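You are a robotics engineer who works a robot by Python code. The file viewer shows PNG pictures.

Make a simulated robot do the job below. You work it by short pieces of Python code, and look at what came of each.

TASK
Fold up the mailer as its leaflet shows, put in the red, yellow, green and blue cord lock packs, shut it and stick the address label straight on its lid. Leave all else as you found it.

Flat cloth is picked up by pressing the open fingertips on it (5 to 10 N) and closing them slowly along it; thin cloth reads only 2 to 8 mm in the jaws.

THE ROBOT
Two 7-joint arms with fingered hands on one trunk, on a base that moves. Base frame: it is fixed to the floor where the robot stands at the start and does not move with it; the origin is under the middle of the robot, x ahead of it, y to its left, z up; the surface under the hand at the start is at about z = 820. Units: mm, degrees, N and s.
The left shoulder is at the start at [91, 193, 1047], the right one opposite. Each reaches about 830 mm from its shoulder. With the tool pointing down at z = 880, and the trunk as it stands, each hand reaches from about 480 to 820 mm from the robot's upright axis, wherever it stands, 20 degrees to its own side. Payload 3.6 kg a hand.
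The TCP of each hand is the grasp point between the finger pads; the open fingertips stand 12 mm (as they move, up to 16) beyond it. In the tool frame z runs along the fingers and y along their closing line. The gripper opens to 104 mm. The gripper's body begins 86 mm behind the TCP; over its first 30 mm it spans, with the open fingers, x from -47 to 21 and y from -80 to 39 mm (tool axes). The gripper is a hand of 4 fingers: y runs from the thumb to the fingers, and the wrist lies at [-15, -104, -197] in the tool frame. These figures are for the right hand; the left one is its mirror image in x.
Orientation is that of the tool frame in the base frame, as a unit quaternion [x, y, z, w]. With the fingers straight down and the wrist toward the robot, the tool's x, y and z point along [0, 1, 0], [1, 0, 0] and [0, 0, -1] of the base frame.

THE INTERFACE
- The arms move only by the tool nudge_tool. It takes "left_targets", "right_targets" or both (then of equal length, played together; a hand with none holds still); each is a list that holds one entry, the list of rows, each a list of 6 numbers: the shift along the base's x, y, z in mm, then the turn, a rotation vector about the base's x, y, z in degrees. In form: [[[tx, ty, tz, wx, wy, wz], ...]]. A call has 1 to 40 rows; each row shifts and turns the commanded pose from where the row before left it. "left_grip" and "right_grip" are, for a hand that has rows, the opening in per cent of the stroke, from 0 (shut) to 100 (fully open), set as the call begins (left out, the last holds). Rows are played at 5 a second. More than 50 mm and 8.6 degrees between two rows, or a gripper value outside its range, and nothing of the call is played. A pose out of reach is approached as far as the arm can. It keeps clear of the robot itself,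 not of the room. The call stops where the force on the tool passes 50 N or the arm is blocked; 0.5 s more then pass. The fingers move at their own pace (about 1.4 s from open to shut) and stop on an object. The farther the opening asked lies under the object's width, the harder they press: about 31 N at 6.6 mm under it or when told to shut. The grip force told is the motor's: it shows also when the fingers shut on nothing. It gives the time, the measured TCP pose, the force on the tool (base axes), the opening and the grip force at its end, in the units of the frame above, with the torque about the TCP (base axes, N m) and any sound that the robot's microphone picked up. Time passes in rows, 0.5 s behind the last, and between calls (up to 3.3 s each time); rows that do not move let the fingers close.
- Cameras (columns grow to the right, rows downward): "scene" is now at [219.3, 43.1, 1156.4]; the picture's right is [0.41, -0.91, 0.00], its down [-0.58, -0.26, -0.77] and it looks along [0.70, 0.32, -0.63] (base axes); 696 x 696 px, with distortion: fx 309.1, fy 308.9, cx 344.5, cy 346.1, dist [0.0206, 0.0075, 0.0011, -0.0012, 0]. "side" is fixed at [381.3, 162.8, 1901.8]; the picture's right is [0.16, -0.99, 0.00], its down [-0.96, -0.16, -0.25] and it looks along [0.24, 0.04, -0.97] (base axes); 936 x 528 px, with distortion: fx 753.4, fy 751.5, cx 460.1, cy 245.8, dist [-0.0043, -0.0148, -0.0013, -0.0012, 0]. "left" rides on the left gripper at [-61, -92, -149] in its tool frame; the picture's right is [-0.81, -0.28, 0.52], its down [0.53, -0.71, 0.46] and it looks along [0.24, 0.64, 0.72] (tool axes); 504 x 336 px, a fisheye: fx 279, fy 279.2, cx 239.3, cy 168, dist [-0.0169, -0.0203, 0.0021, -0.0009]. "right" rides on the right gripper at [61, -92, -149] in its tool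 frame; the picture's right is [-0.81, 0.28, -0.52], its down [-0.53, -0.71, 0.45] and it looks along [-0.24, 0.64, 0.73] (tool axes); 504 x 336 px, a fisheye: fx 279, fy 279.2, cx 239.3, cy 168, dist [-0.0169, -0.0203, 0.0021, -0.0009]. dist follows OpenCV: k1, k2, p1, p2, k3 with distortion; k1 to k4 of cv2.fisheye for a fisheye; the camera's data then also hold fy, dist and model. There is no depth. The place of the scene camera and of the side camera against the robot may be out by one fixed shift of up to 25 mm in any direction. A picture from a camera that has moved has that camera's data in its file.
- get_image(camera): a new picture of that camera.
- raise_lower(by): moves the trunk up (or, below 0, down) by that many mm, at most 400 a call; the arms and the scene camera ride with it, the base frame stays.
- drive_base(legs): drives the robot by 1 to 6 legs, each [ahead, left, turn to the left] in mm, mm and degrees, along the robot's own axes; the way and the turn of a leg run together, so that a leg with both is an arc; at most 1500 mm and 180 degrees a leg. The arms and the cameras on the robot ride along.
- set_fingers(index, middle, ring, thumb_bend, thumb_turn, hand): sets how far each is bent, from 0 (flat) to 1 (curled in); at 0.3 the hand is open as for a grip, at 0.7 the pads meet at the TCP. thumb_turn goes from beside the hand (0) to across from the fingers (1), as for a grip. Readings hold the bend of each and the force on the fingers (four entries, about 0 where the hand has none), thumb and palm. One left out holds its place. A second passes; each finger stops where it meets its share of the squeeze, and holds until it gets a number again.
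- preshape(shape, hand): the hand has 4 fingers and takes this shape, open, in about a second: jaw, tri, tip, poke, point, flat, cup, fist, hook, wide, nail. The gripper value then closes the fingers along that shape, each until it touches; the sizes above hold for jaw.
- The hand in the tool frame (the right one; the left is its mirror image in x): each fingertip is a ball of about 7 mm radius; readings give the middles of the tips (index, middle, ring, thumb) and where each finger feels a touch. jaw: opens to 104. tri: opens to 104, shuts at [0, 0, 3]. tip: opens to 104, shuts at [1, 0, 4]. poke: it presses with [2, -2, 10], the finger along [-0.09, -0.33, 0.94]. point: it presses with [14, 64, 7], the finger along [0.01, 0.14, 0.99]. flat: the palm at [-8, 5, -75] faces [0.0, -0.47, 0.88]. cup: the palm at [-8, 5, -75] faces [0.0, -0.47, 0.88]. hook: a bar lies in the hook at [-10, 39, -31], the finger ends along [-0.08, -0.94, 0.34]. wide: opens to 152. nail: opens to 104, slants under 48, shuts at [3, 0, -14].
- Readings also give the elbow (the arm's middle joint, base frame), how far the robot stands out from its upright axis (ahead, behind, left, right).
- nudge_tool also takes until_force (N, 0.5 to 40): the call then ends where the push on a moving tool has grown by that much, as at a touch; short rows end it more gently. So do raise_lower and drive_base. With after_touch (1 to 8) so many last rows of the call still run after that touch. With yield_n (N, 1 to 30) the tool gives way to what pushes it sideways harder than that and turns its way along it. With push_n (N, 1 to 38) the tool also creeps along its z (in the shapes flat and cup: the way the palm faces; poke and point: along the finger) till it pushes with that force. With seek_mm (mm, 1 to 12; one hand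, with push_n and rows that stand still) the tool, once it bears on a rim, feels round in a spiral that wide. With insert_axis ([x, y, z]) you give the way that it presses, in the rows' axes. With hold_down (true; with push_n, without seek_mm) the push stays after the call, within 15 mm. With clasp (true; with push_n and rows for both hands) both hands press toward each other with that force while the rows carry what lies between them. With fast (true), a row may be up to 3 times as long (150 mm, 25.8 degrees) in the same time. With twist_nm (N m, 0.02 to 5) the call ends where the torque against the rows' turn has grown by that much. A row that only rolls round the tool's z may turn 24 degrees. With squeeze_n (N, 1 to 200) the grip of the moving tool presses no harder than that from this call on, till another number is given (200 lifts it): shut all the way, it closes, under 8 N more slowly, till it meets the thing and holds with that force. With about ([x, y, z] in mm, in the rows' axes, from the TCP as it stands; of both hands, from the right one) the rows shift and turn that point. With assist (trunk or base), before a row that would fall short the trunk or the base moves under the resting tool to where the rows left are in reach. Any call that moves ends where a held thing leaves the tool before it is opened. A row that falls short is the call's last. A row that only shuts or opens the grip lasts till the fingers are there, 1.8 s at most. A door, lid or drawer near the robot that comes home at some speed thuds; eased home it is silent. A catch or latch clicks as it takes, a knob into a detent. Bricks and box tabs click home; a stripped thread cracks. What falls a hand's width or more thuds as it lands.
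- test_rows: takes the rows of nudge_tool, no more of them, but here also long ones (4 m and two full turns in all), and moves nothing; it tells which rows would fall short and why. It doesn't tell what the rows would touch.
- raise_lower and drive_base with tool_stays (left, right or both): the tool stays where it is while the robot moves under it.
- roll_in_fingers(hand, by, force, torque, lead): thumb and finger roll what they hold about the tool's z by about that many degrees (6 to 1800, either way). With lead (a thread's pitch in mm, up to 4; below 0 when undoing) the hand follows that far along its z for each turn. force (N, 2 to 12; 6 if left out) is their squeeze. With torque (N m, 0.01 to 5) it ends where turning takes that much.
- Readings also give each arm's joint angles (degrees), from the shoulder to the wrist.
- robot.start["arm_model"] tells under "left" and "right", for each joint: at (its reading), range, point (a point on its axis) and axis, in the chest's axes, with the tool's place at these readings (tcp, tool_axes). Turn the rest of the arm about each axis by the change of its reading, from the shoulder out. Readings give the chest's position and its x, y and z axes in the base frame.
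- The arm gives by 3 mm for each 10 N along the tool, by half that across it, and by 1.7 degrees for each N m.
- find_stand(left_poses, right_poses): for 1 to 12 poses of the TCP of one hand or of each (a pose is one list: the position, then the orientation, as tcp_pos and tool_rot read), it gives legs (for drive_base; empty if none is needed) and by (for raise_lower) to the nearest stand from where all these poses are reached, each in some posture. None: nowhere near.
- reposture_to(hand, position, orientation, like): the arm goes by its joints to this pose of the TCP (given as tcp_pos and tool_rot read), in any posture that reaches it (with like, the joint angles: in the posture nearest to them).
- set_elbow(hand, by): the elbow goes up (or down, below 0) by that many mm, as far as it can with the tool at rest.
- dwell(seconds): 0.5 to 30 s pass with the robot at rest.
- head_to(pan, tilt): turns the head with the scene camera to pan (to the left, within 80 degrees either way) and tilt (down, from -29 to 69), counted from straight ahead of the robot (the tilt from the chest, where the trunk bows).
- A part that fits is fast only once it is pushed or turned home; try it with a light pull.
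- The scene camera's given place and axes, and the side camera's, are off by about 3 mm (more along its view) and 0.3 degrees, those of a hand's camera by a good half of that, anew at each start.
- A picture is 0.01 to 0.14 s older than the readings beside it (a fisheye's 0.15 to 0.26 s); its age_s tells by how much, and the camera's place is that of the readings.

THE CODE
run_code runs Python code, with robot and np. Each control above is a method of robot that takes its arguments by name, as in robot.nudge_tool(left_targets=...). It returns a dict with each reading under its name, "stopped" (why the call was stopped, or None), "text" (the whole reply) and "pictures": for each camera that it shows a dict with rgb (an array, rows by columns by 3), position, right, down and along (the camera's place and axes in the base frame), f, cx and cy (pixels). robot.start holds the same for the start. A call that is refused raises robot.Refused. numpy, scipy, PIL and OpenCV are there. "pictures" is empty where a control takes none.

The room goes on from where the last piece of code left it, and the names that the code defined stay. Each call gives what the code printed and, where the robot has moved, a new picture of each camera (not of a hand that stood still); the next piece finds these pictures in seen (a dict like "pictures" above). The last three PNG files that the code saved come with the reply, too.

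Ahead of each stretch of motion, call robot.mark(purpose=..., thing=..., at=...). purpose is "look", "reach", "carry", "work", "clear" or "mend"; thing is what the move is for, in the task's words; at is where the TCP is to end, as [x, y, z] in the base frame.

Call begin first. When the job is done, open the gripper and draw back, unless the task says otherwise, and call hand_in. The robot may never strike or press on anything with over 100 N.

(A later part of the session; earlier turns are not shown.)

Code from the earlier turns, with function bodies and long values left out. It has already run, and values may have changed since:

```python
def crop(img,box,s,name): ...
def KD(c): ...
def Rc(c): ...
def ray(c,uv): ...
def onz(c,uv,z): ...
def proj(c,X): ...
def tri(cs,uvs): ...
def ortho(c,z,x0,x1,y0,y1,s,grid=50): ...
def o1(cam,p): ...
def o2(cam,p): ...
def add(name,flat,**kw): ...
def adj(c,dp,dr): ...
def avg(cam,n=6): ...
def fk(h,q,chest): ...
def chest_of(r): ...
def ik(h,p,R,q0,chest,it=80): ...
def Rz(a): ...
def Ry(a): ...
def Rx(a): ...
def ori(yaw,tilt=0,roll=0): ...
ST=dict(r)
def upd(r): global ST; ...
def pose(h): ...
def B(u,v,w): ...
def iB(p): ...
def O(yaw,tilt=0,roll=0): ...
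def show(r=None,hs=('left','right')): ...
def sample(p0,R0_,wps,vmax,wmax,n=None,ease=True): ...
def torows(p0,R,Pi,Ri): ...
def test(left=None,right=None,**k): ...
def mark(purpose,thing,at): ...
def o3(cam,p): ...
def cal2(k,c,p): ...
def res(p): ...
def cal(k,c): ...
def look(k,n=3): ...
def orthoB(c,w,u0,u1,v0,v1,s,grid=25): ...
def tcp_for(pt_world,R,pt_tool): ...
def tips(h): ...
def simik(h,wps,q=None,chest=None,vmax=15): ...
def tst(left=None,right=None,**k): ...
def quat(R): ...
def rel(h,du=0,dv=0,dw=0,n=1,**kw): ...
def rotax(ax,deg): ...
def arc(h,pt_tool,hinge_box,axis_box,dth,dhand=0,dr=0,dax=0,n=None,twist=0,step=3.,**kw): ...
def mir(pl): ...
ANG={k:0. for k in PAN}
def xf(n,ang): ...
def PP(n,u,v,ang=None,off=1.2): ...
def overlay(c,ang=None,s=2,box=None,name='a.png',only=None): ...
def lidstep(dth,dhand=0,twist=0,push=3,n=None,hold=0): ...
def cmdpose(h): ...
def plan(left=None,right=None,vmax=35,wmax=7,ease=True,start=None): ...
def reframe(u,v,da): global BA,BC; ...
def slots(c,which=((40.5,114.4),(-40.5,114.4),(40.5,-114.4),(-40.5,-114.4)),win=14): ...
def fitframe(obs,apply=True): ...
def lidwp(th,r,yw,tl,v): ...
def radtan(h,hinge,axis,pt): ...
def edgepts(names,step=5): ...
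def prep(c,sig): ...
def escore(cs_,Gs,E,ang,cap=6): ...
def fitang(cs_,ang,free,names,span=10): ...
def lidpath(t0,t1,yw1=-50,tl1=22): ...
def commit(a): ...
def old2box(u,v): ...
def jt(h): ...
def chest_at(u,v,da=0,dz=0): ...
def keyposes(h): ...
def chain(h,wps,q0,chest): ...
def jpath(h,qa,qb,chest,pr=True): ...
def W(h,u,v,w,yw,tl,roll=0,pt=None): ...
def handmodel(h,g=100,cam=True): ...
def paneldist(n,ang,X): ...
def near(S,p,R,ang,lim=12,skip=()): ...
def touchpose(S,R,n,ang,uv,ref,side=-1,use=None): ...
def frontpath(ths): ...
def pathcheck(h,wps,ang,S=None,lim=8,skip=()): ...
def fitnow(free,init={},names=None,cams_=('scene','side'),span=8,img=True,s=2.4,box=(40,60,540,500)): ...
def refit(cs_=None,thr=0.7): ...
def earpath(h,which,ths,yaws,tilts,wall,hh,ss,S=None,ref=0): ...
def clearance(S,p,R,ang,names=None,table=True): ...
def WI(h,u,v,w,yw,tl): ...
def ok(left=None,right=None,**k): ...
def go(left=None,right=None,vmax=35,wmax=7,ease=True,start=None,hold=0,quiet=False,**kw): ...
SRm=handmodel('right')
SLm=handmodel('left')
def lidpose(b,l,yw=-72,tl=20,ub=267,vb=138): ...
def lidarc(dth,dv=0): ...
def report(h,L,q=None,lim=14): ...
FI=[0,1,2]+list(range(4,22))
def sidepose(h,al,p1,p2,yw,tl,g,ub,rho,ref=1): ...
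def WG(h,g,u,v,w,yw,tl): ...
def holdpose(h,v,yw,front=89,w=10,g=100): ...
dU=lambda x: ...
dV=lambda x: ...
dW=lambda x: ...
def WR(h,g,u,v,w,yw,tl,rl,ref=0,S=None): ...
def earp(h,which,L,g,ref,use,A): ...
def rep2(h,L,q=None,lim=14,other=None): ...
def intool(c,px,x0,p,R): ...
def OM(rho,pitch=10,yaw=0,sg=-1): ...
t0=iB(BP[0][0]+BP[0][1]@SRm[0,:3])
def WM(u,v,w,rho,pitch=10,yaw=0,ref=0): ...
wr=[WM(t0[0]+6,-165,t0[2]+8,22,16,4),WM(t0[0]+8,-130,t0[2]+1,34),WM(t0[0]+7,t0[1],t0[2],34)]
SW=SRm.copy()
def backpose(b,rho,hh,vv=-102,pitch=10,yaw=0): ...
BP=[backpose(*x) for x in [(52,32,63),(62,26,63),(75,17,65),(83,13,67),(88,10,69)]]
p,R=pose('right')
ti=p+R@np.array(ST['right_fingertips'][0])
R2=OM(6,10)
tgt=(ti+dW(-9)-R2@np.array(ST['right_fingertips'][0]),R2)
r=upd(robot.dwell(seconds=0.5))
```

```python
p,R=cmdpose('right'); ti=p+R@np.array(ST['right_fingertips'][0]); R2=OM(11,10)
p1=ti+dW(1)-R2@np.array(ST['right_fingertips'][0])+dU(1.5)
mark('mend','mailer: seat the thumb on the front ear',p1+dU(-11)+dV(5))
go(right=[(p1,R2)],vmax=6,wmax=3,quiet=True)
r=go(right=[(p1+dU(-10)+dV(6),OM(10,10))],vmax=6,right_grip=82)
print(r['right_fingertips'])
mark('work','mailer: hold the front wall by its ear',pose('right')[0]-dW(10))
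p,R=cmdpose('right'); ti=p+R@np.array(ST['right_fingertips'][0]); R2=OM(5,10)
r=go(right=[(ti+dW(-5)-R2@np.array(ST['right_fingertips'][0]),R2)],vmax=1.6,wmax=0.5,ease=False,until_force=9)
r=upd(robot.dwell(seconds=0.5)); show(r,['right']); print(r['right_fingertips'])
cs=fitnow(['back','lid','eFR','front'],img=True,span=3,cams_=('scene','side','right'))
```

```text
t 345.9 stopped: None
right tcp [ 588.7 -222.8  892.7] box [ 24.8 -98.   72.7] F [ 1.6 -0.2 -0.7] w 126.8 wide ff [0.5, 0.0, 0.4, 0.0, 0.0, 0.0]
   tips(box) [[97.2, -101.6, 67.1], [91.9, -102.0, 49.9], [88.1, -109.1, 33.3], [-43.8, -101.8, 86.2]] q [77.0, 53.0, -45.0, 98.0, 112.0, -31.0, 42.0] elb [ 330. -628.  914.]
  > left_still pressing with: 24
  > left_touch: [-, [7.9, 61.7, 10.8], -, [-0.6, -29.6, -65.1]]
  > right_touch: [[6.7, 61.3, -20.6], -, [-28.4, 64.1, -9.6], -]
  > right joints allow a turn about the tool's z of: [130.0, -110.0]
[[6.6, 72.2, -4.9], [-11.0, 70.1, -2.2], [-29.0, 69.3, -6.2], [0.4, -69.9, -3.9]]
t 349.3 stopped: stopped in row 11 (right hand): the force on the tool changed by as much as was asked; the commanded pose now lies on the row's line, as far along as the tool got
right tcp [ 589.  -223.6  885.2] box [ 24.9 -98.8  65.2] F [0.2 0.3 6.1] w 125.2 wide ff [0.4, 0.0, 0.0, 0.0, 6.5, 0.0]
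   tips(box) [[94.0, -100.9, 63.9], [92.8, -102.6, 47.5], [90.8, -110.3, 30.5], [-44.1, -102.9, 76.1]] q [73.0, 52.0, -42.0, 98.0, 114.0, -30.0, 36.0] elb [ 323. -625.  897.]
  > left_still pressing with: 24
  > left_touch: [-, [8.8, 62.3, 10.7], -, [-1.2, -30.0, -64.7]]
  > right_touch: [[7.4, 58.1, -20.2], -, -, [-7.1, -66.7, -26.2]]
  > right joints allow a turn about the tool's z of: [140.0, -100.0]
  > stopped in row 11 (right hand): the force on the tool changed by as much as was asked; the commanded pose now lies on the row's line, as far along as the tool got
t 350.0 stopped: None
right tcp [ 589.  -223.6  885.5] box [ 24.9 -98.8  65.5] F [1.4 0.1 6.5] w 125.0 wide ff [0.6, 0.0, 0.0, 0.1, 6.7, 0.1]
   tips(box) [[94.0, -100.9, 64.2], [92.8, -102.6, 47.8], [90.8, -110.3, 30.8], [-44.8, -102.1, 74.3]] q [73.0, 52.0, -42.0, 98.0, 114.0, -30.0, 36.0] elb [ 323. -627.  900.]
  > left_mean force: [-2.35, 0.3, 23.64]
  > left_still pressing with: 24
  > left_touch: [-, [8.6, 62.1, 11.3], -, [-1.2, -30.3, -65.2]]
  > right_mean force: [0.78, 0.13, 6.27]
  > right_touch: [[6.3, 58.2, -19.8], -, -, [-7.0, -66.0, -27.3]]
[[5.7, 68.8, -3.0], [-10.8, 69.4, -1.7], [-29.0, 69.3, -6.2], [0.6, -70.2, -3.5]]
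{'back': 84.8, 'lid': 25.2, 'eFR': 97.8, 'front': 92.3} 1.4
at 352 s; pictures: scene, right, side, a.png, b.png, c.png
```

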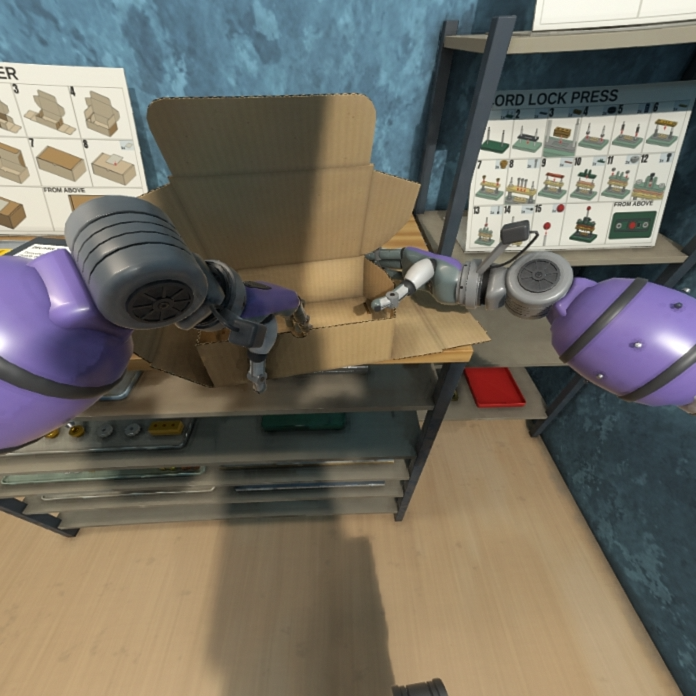

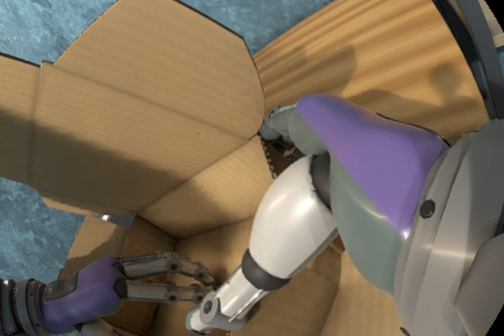

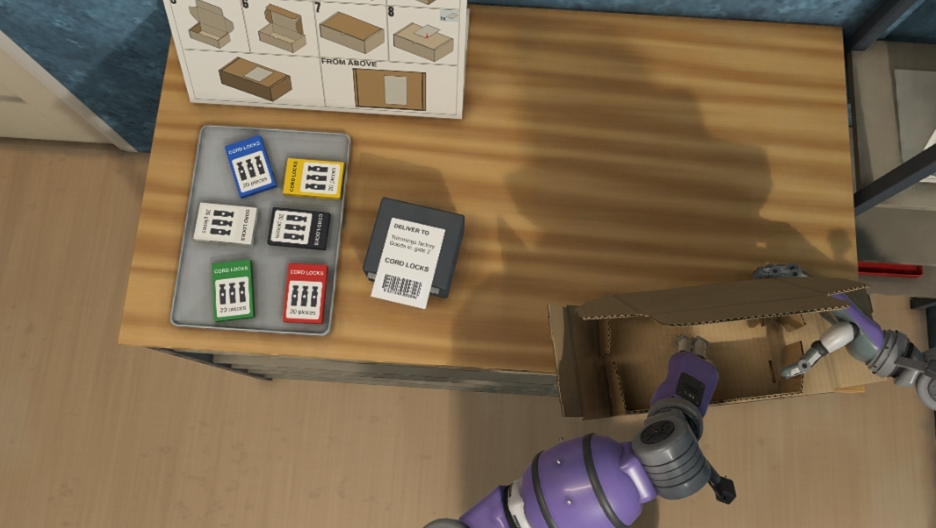

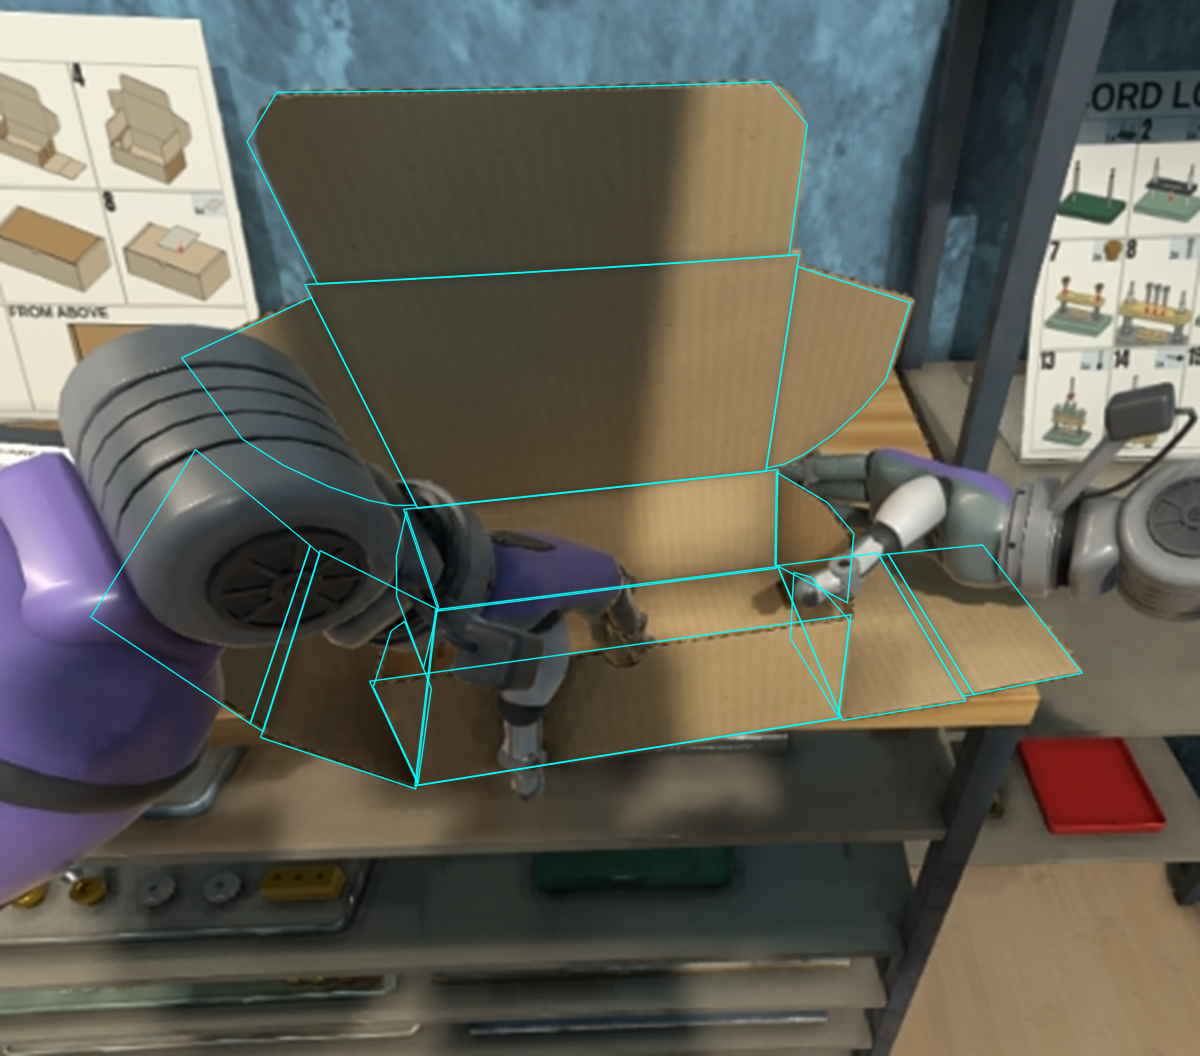

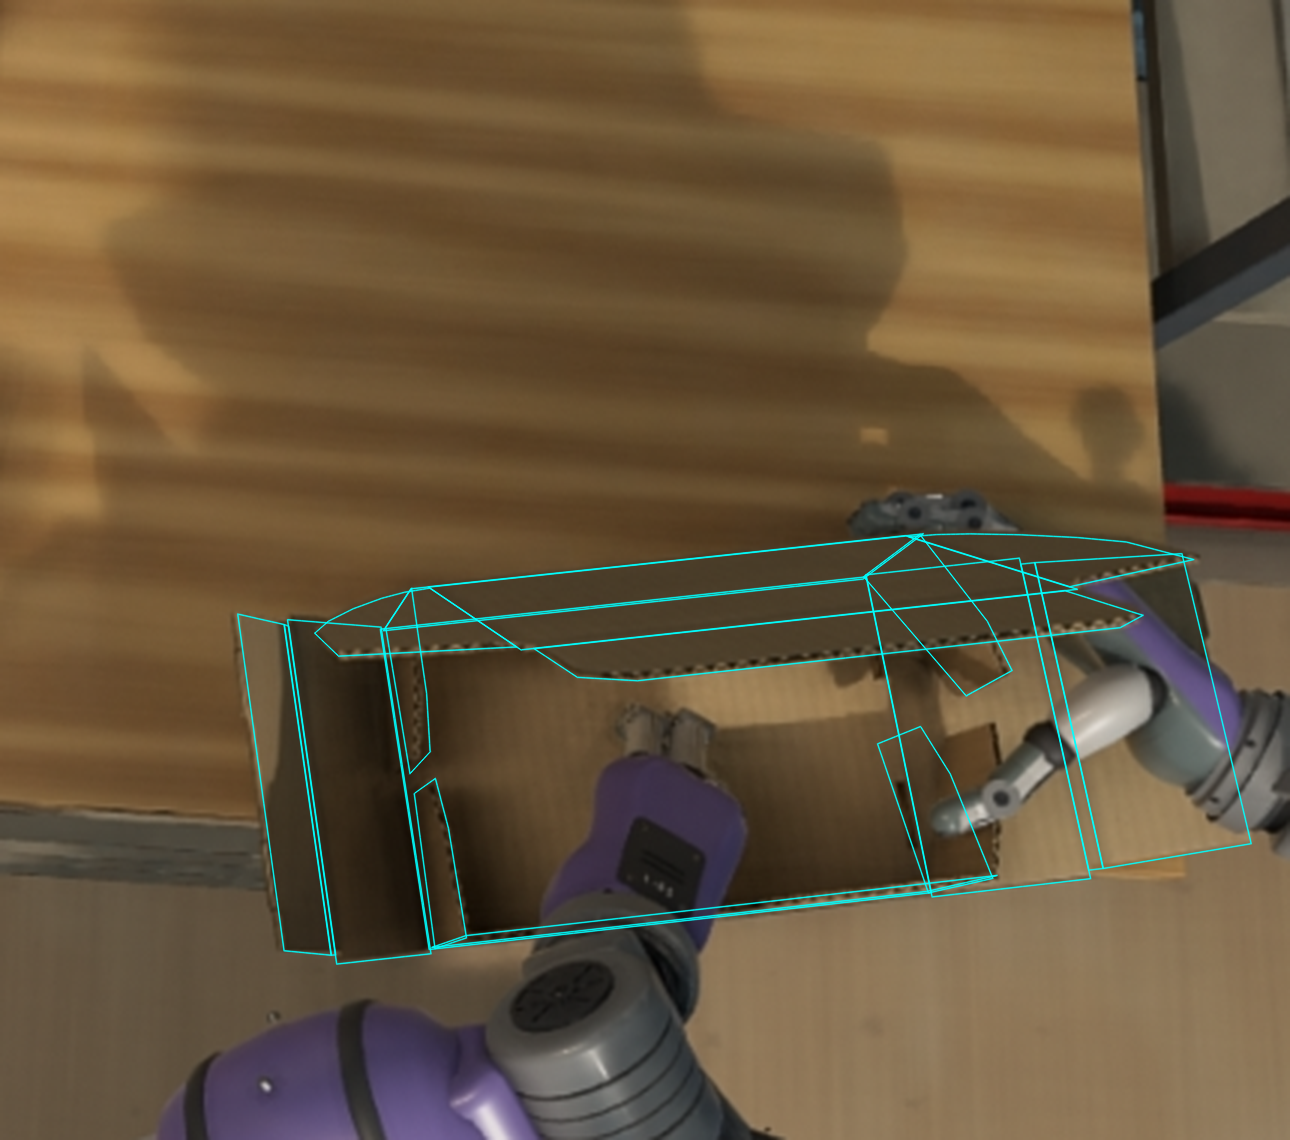

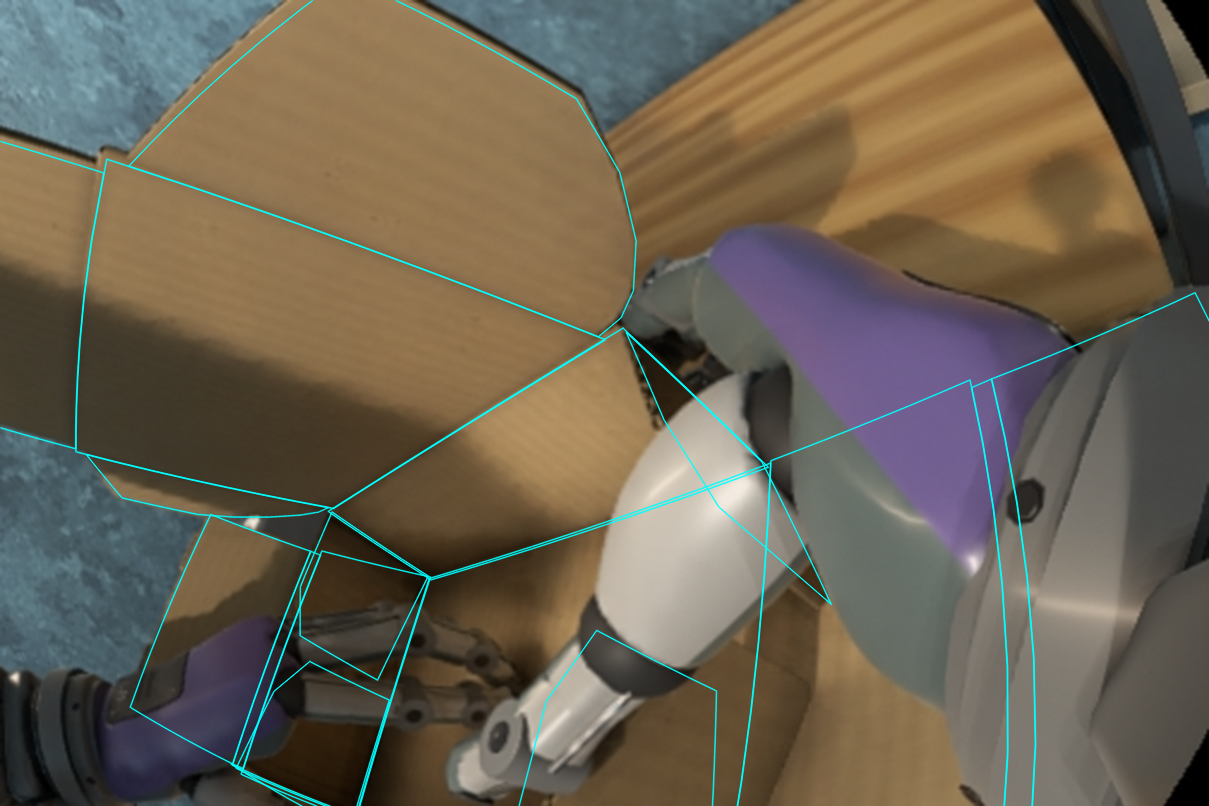

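```python
mark('work','mailer: hold both walls upright',pose('right')[0]+dU(-5))
r=rel('right',du=-5,dw=-0.8,n=3)
r=upd(robot.dwell(seconds=0.5)); show(r); print(r['right_fingertips'])
ANG['eFR']=78
cs=fitnow(['back','lid','front'],img=False,span=3,cams_=('scene','side','right'))
overlay(cs[0],ANG,2.4,(40,60,540,500),'a.png')
# lid push-back plan
def lidpush(l,yw,tl,ub,vb):
    a={**ANG,'lid':l}; R=O(yw,tl); p,d=touchpose(SLm,R,'lid',a,(ub,vb),1,side=1); return p,R,a,d,SLm
LB=[lidpush(*x) for x in [(25,-38,42,262,15),(12,-38,42,262,20),(0,-38,42,262,25),(-12,-38,42,262,30),(-24,-38,42,262,35)]]
p,R=pose('left')
up=[(p+dW(30)+dU(-6),R),(p+dW(85)+dU(-22),O(-38,12)),W('left',-8,10,160,-38,34)]
pathcheck('left',up+[LB[0][:2]],ANG,lim=20)
q,e,elb=simik('left',up); print(q,e)
q=rep2('left',LB,q,lim=30)
```

```text
t 353.5 stopped: None
right tcp [ 583.5 -225.3  883.9] box [ 19.1 -99.   63.9] F [ 3.6 -0.8  4.2] w 119.7 wide ff [1.0, 0.0, 1.3, 0.0, 2.3, 0.0]
   tips(box) [[87.5, -101.2, 64.4], [84.8, -102.1, 47.2], [82.9, -107.6, 31.6], [-47.7, -101.2, 72.6]] q [72.0, 52.0, -41.0, 99.0, 114.0, -29.0, 34.0] elb [ 320. -630.  897.]
  > left_still pressing with: 24
  > left_touch: [-, [8.5, 62.1, 12.0], -, [-0.8, -29.8, -65.0]]
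  > right_touch: [[6.6, 56.8, -20.1], -, [-28.1, 60.6, -6.8], [-4.8, -57.8, -38.4]]
  > right joints allow a turn about the tool's z of: [140.0, -110.0]
t 354.2 stopped: None
left tcp [ 485.6 -122.3  832.7] box [-48.   26.2  12.7] F [-1.3  0.1 23.3] w 93.9 jaw ff [0.1, 23.0, 0.0, 0.0, 2.0, 0.0]
   tips(box) [[-5.6, -13.0, 11.9], [5.2, -0.4, 10.3], [15.5, 12.3, 14.2], [-92.7, 58.8, 9.6]] q [93.0, 34.0, -56.0, 119.0, 49.0, -83.0, 34.0] elb [229. 144. 916.]
right tcp [ 583.1 -226.3  883.5] box [ 18.5 -99.9  63.5] F [2.3 0.3 3.4] w 122.2 wide ff [1.1, 0.0, 1.0, 0.1, 1.2, 0.0]
   tips(box) [[86.7, -101.5, 64.2], [84.7, -102.1, 46.2], [84.0, -109.9, 32.5], [-49.8, -103.0, 71.5]] q [72.0, 52.0, -41.0, 99.0, 114.0, -29.0, 34.0] elb [ 320. -630.  897.]
  > left_mean force: [-2.13, 0.19, 24.08]
  > left_still pressing with: 24
  > left_touch: [-, [8.3, 61.9, 11.3], -, [-0.4, -30.5, -64.8]]
  > right_mean force: [2.17, 0.44, 2.23]
  > right_touch: [[7.2, 57.0, -21.2], -, [-28.1, 62.3, -7.9], [-6.5, -56.6, -43.6]]
[[6.4, 67.9, -2.8], [-11.5, 67.5, -0.1], [-26.4, 68.0, -5.4], [1.2, -68.7, -3.4]]
{'back': 90.1, 'lid': 25.4, 'front': 91.2} 1.383
left near: {'base': (12, 1, 0.0), 'front': (8, 3, 0.93), 'table': (15, 1, 0.0), 'lid': (-1, 17, 0.93), 'tuck': (3, 19, 0.93)}
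[ 98.  53. -59. 138.  35. -57.  52.] 0.0
[-1, 2, 169] [20, 30, 172] [-66, 62, 91] 19.0 [91, 54, -56, 136, 24, -47, 53] 0.0 [150. 212. 948.]  {'front': (8, 3), 'lid': (0, 17), 'tuck': (4, 19)}
[24, 7, 181] [44, 35, 185] [-42, 67, 103] 17.0 [94, 53, -56, 130, 29, -44, 50] 0.0 [158. 211. 957.]  {'lid': (0, 2), 'tuck': (9, 18)}
[47, 12, 187] [68, 40, 191] [-19, 72, 109] 16.5 [97, 52, -56, 125, 33, -42, 46] 0.0 [165. 210. 962.]  {'lid': (0, 2), 'tuck': (14, 18)}
[71, 17, 188] [92, 45, 192] [6, 77, 110] 15.5 [98, 51, -57, 120, 37, -39, 42] 0.0 [172. 207. 964.]  {'lid': (0, 2), 'tuck': (17, 17)}
[95, 22, 184] [116, 50, 187] [30, 82, 106] 14.5 [99, 49, -58, 114, 40, -35, 38] 0.0 [180. 203. 965.]  {'lid': (0, 2), 'tuck': (20, 17)}
at 356 s; pictures: scene, right, side, a.png
```

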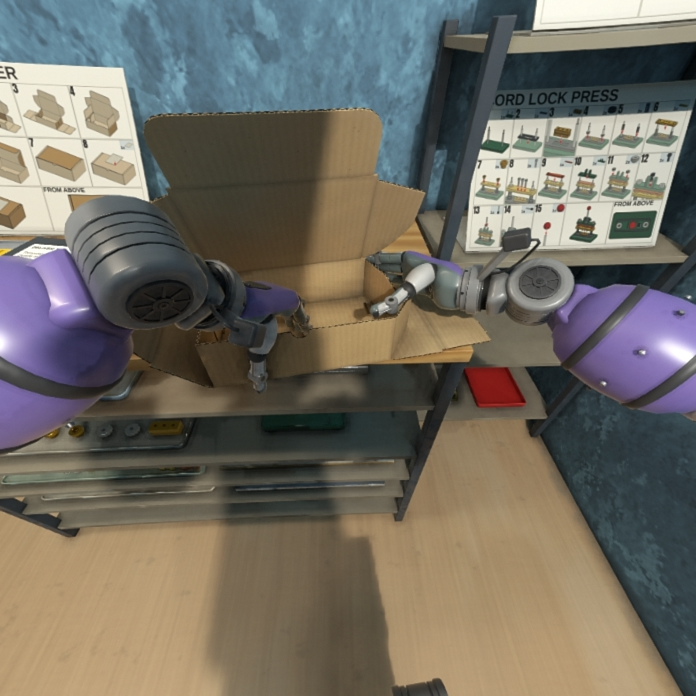

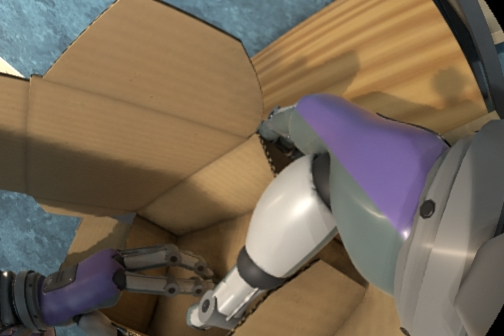

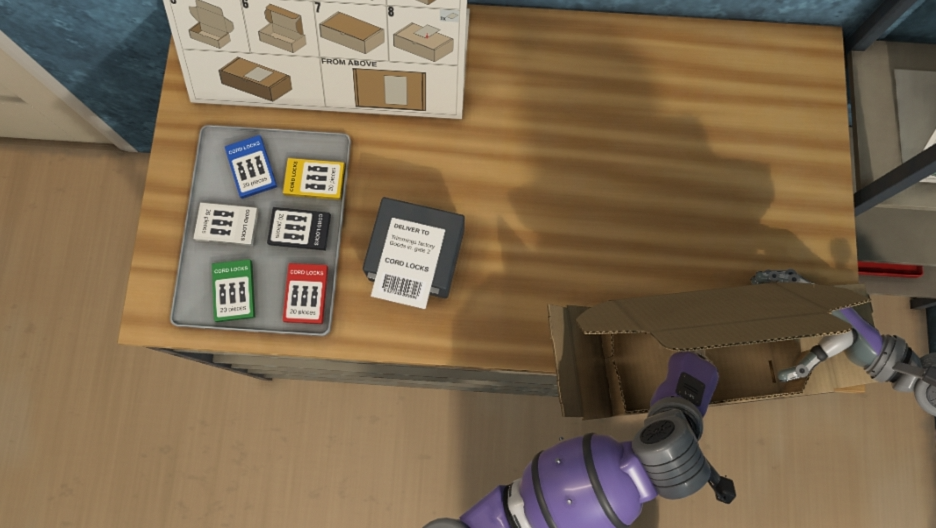

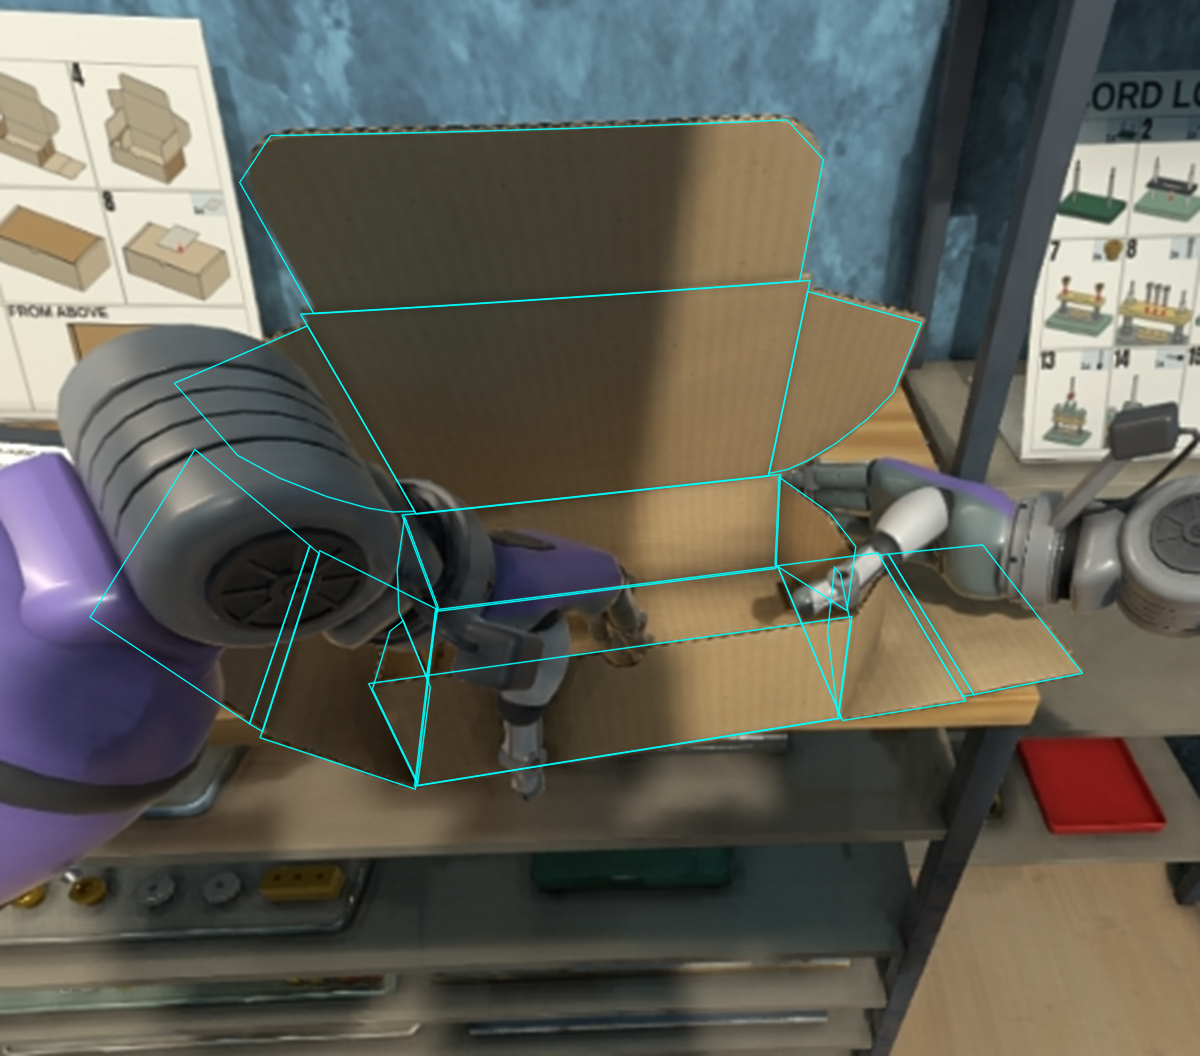

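```python
p,R=cmdpose('right'); tm=np.array([0,0,-3.]); c0=p+R@tm
R2=OM(4.5,1)
mark('mend','mailer: seat the thumb on the front ear',p-dW(2))
r=go(right=[(c0+dW(-2)-R2@tm,R2)],vmax=0.5,wmax=0.8,ease=False,until_force=8)
r=upd(robot.dwell(seconds=1.0)); show(r,['right']); print(r['right_fingertips'])
cs=fitnow(['back','lid','eFR','front'],init={'eFR':57},img=True,span=8,cams_=('scene','side','right'))
```

```text
t 359.6 stopped: None
right tcp [ 584.1 -223.2  880. ] box [ 20.3 -97.2  60. ] F [ 0.8 -0.6  0.9] w 122.3 wide ff [0.5, 0.1, 0.1, 0.0, 0.2, 0.1]
   tips(box) [[88.5, -99.9, 60.8], [87.3, -96.8, 43.7], [85.9, -103.1, 28.2], [-46.7, -100.4, 65.9]] q [63.0, 46.0, -32.0, 96.0, 123.0, -30.0, 24.0] elb [ 302. -612.  863.]
  > left_still pressing with: 24
  > left_touch: [-, [8.4, 61.5, 10.4], -, [-0.8, -30.6, -65.0]]
  > right_touch: [[6.9, 57.0, -19.7], -, -, -]
  > right joints allow a turn about the tool's z of: [140.0, -100.0]
t 360.8 stopped: None
right tcp [ 584.1 -223.2  880. ] box [ 20.3 -97.2  60. ] F [ 0.3  0.  -0.2] w 122.3 wide ff [0.7, 0.1, 0.0, 0.0, 0.3, 0.0]
   tips(box) [[88.5, -99.9, 60.8], [87.3, -96.8, 43.7], [85.9, -103.1, 28.2], [-46.7, -100.4, 65.9]] q [63.0, 46.0, -32.0, 96.0, 123.0, -30.0, 24.0] elb [ 302. -612.  863.]
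  > left_mean force: [-2.23, 0.25, 24.06]
  > left_still pressing with: 24
  > left_touch: [-, [7.7, 62.3, 10.3], -, [-1.1, -30.1, -64.9]]
  > right_mean force: [0.66, 0.36, 0.33]
  > right_touch: [[6.5, 57.1, -20.1], -, -, -]
[[6.4, 67.9, -2.8], [-10.7, 68.1, 0.6], [-26.4, 68.0, -5.4], [0.3, -67.2, -3.3]]
{'back': 89.3, 'lid': 25.8, 'eFR': 44.6, 'front': 94.2} 1.407
at 363 s; pictures: scene, right, side, a.png, b.png, c.png
```

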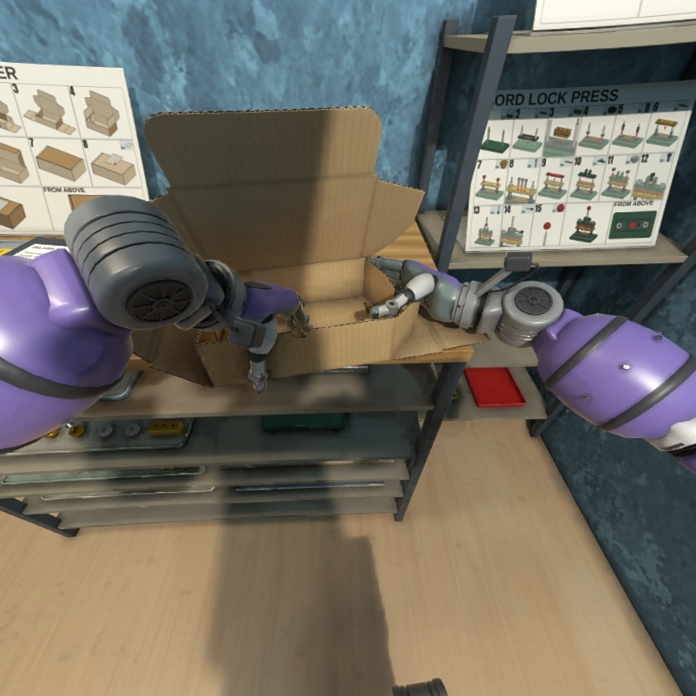

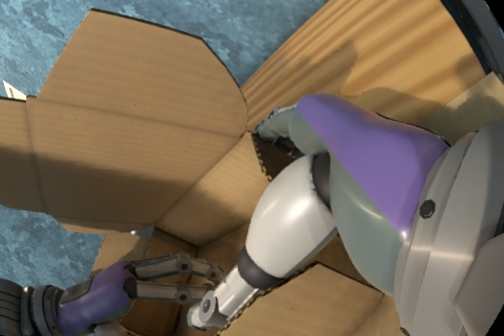

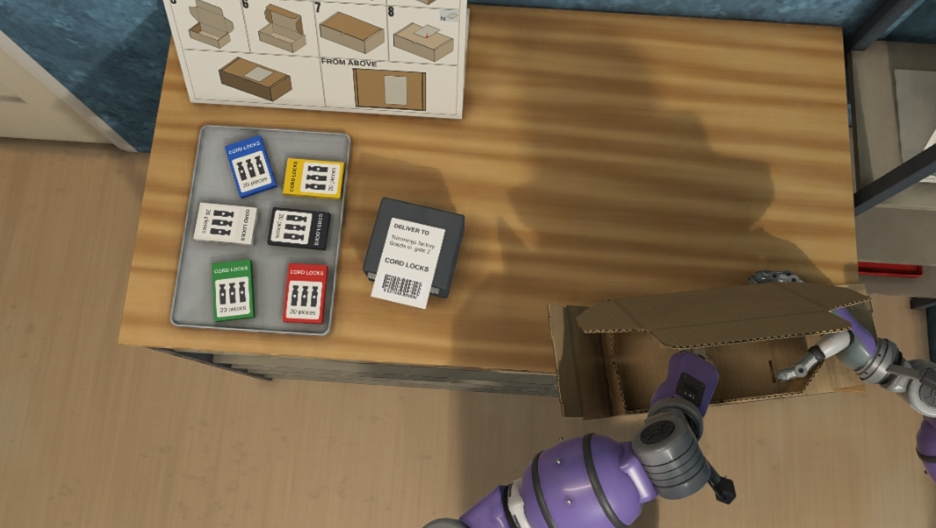

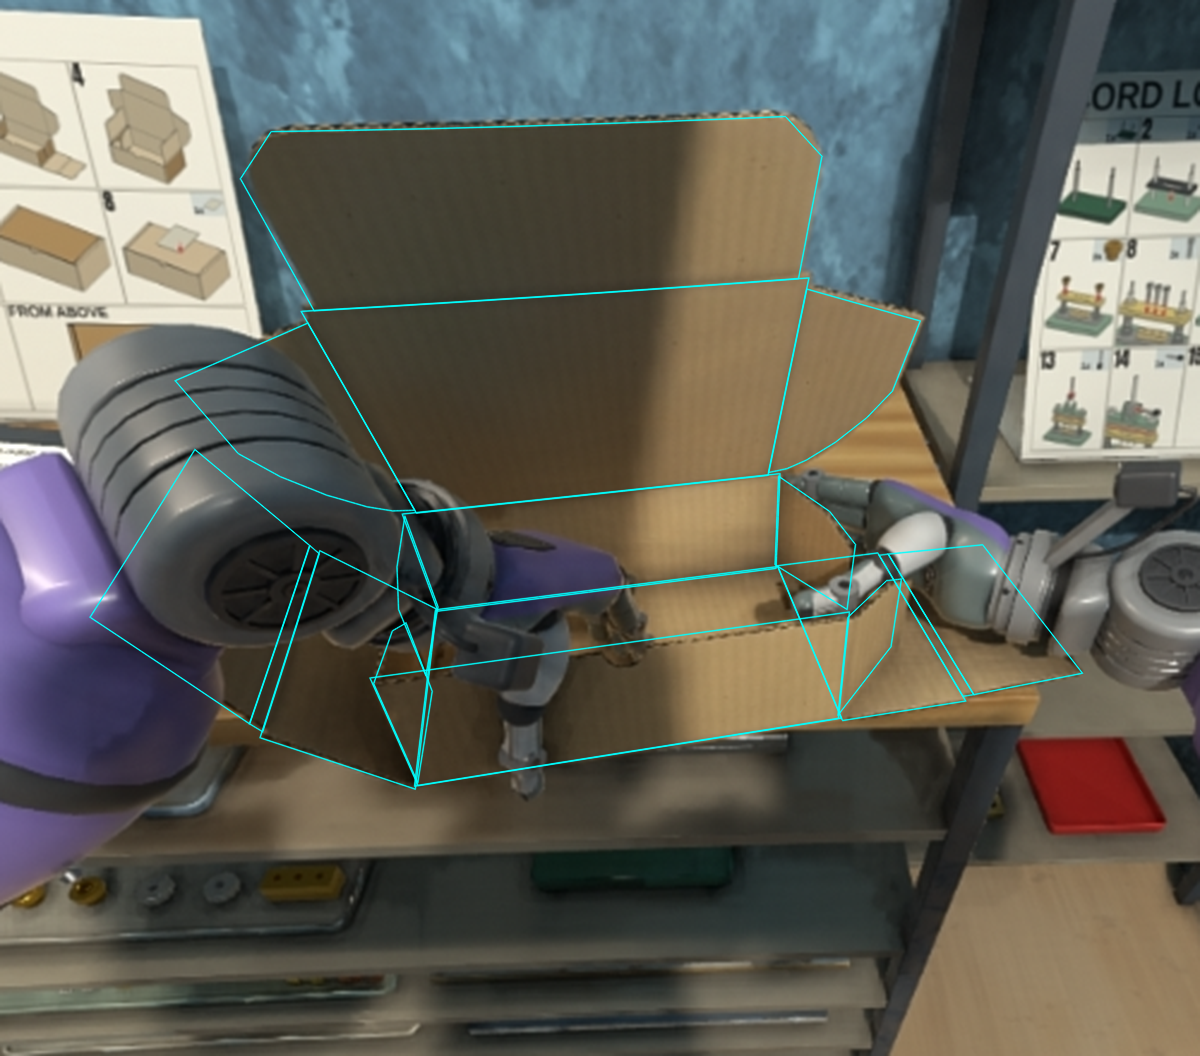

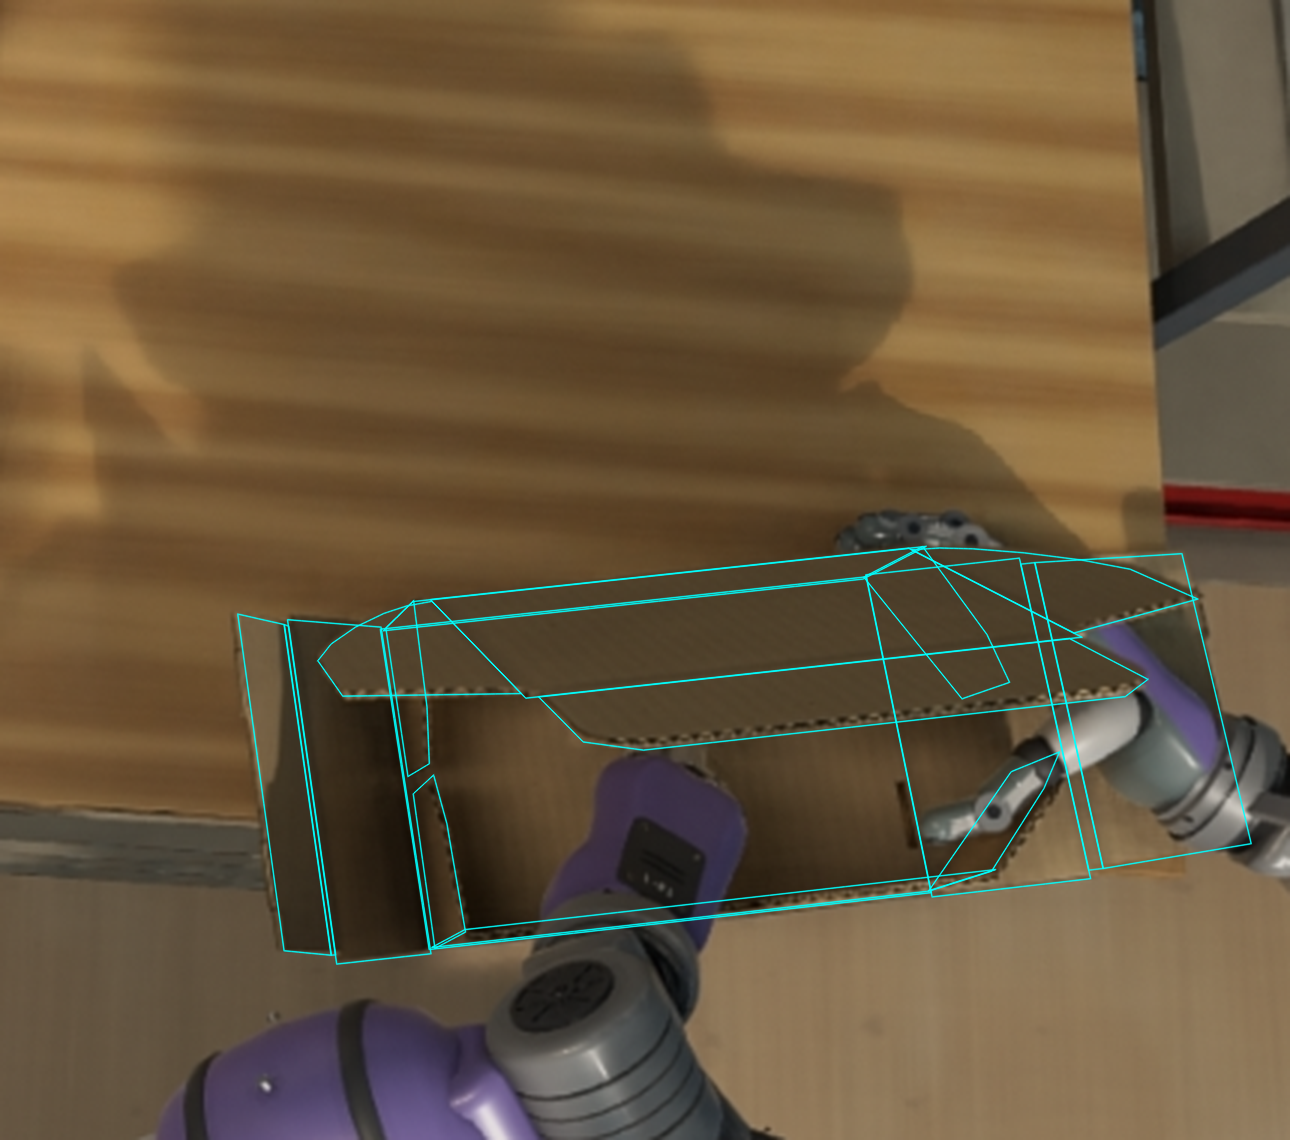

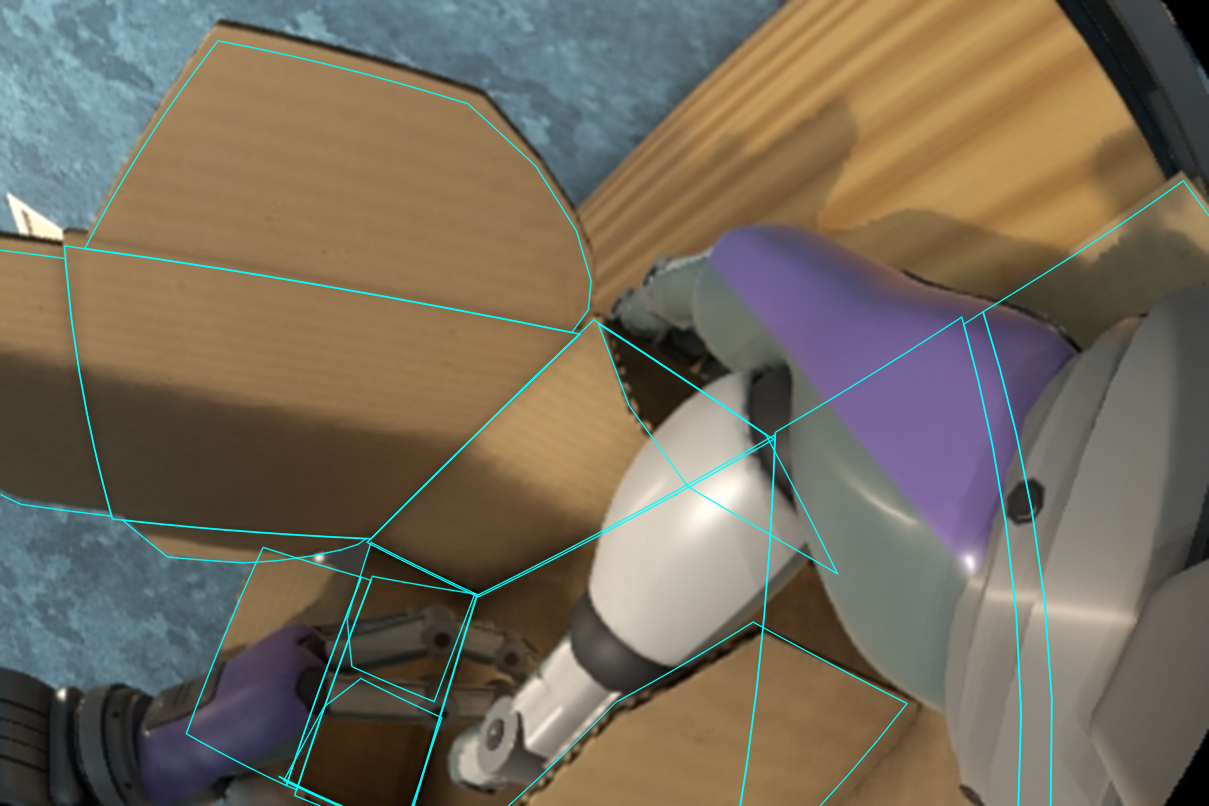

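```python
def chainmodel(F,T,left=False):
    S=[(*f[0],7.) for f in F]+[(*T[0],7.)]
    for f in F:
        for (a,b,ra,rb) in((0,1,7,7.5),(1,2,7.5,8.5),(2,3,8.5,11)):
            for s_ in(0.5,1): S.append((*(np.array(f[a])+(np.array(f[b])-f[a])*s_),ra+(rb-ra)*s_))
    S+=[(*(np.array(T[0])+T[1])/2,7.5),(*T[1],8.5),(*(np.array(T[1])+T[2])/2,8.5),(*T[2],10.5),(*T[3],15),(*T[4],14)]
    S=np.r_[np.array(S),handmodel('right')[28:]]
    if left: S[:,0]*=-1
    return S
SWd=chainmodel([[(6.2,81.8,-14.1),(8,77,-29),(9,64,-50),(11,29,-79)],[(-11.2,80.9,-12.1),(-11,79,-30),(-11,68,-53),(-11,30,-80)],[(-28.1,79.4,-13.7),(-29,75,-29),(-31,62,-51),(-33,28,-80)]],[(-0.8,-82.5,-13.6),(0,-64.7,-26.6),(1,-44,-52),(3,-35,-67),(5,-25,-84)])
def WWd(u,v,w,rho,pitch,yaw): R=OM(rho,pitch,yaw); return (B(u,v,w)-R@SWd[0,:3],R)
ANG.update(front=90.5,back=89.3,eFR=42)
for yaw in (3,5,7,10,20,28,32):
  for vv in (-110,):
    p,R=WWd(86,vv,52,-1,5,yaw); T=iB(p+SWd[:4,:3]@R.T).round(1)
    best=[(e,clearance(SWd[[3]+list(range(22,28))],p,R,{**ANG,'eFR':e},['eFR'])['eFR']) for e in (42,50,55,60,65,70,75)]
    print(yaw,vv,T[3],best,near(SWd,p,R,ANG,12,('eFR',)),simik('right',[(p,R)])[:2])
```

```text
3 -110 [ -77.9 -118.7   42.1] [(42, (-15, 5)), (50, (-8, 2)), (55, (-8, 2)), (60, (-7, 2)), (65, (-6, 1)), (70, (-5, 0)), (75, (-5, 0))] {'base': (10, 16), 'front': (-6, 3), 'back': (-2, 16), 'eBR': (-1, 16), 'oR': (2, 31), 'sR': (2, 31), 'iR': (3, 32), 'table': (5, 31)} (array([ 56.,  39., -20.,  96., 115., -40.,  18.]), np.float64(0.0))
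5 -110 [ -77.5 -124.4   42.1] [(42, (-13, 5)), (50, (-7, 2)), (55, (-5, 2)), (60, (-3, 2)), (65, (-2, 0)), (70, (-2, 0)), (75, (-2, 0))] {'base': (10, 16), 'front': (-1, 3), 'back': (-1, 16), 'eBR': (-1, 16), 'oR': (2, 31), 'sR': (2, 31), 'iR': (3, 32), 'table': (5, 31)} (array([ 56.,  36., -16.,  93., 113., -46.,  18.]), np.float64(0.0))
7 -110 [ -76.9 -130.1   42.1] [(42, (-10, 4)), (50, (-4, 2)), (55, (-1, 2)), (60, (1, 2)), (65, (3, 0)), (70, (4, 0)), (75, (4, 0))] {'base': (10, 16), 'front': (5, 3), 'back': (-1, 16), 'eBR': (-1, 16), 'oR': (2, 31), 'sR': (2, 31), 'iR': (3, 31), 'table': (5, 31)} (array([ 57.,  36., -16.,  91., 114., -50.,  17.]), np.float64(0.0))
10 -110 [ -75.6 -138.6   42.2] [(42, (-10, 4)), (50, (-1, 4)), (55, (4, 2)), (60, (7, 2)), (65, (9, 2)), (70, (11, 0)), (75, (12, 0))] {'base': (10, 16), 'back': (0, 4), 'eBR': (0, 16), 'oR': (3, 31), 'sR': (2, 31), 'iR': (3, 31), 'table': (5, 31)} (array([ 59.,  33., -13.,  87., 112., -57.,  15.]), np.float64(0.0))
20 -110 [ -68.2 -166.3   42.3] [(42, (1, 3)), (50, (11, 3)), (55, (17, 3)), (60, (23, 2)), (65, (27, 2)), (70, (32, 2)), (75, (35, 2))] {'base': (11, 2), 'back': (1, 1), 'eBR': (2, 4), 'oR': (5, 21), 'sR': (3, 31), 'iR': (3, 31), 'table': (5, 31)} (array([ 67.,  28., -10.,  74., 112., -75.,  10.]), np.float64(0.0))
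28 -110 [ -58.9 -187.2   42.5] [(42, (11, 2)), (50, (21, 2)), (55, (27, 2)), (60, (34, 2)), (65, (40, 2)), (70, (45, 2)), (75, (50, 2))] {'base': (11, 2), 'back': (1, 1), 'eBR': (3, 4), 'oR': (5, 21), 'sR': (5, 31), 'iR': (3, 31), 'table': (5, 31)} (array([ 75.,  26., -11.,  60., 113., -87.,   4.]), np.float64(0.0))
32 -110 [ -53.1 -197.2   42.6] [(42, (18, 2)), (50, (26, 2)), (55, (32, 2)), (60, (38, 2)), (65, (45, 2)), (70, (51, 2)), (75, (57, 2))] {'base': (11, 2), 'back': (1, 1), 'eBR': (3, 4), 'oR': (5, 21), 'sR': (5, 31), 'iR': (3, 31), 'table': (5, 31)} (array([ 80.,  25., -13.,  51., 113., -93.,   1.]), np.float64(0.0))
at 363 s; pictures: none, as the robot has not moved
```

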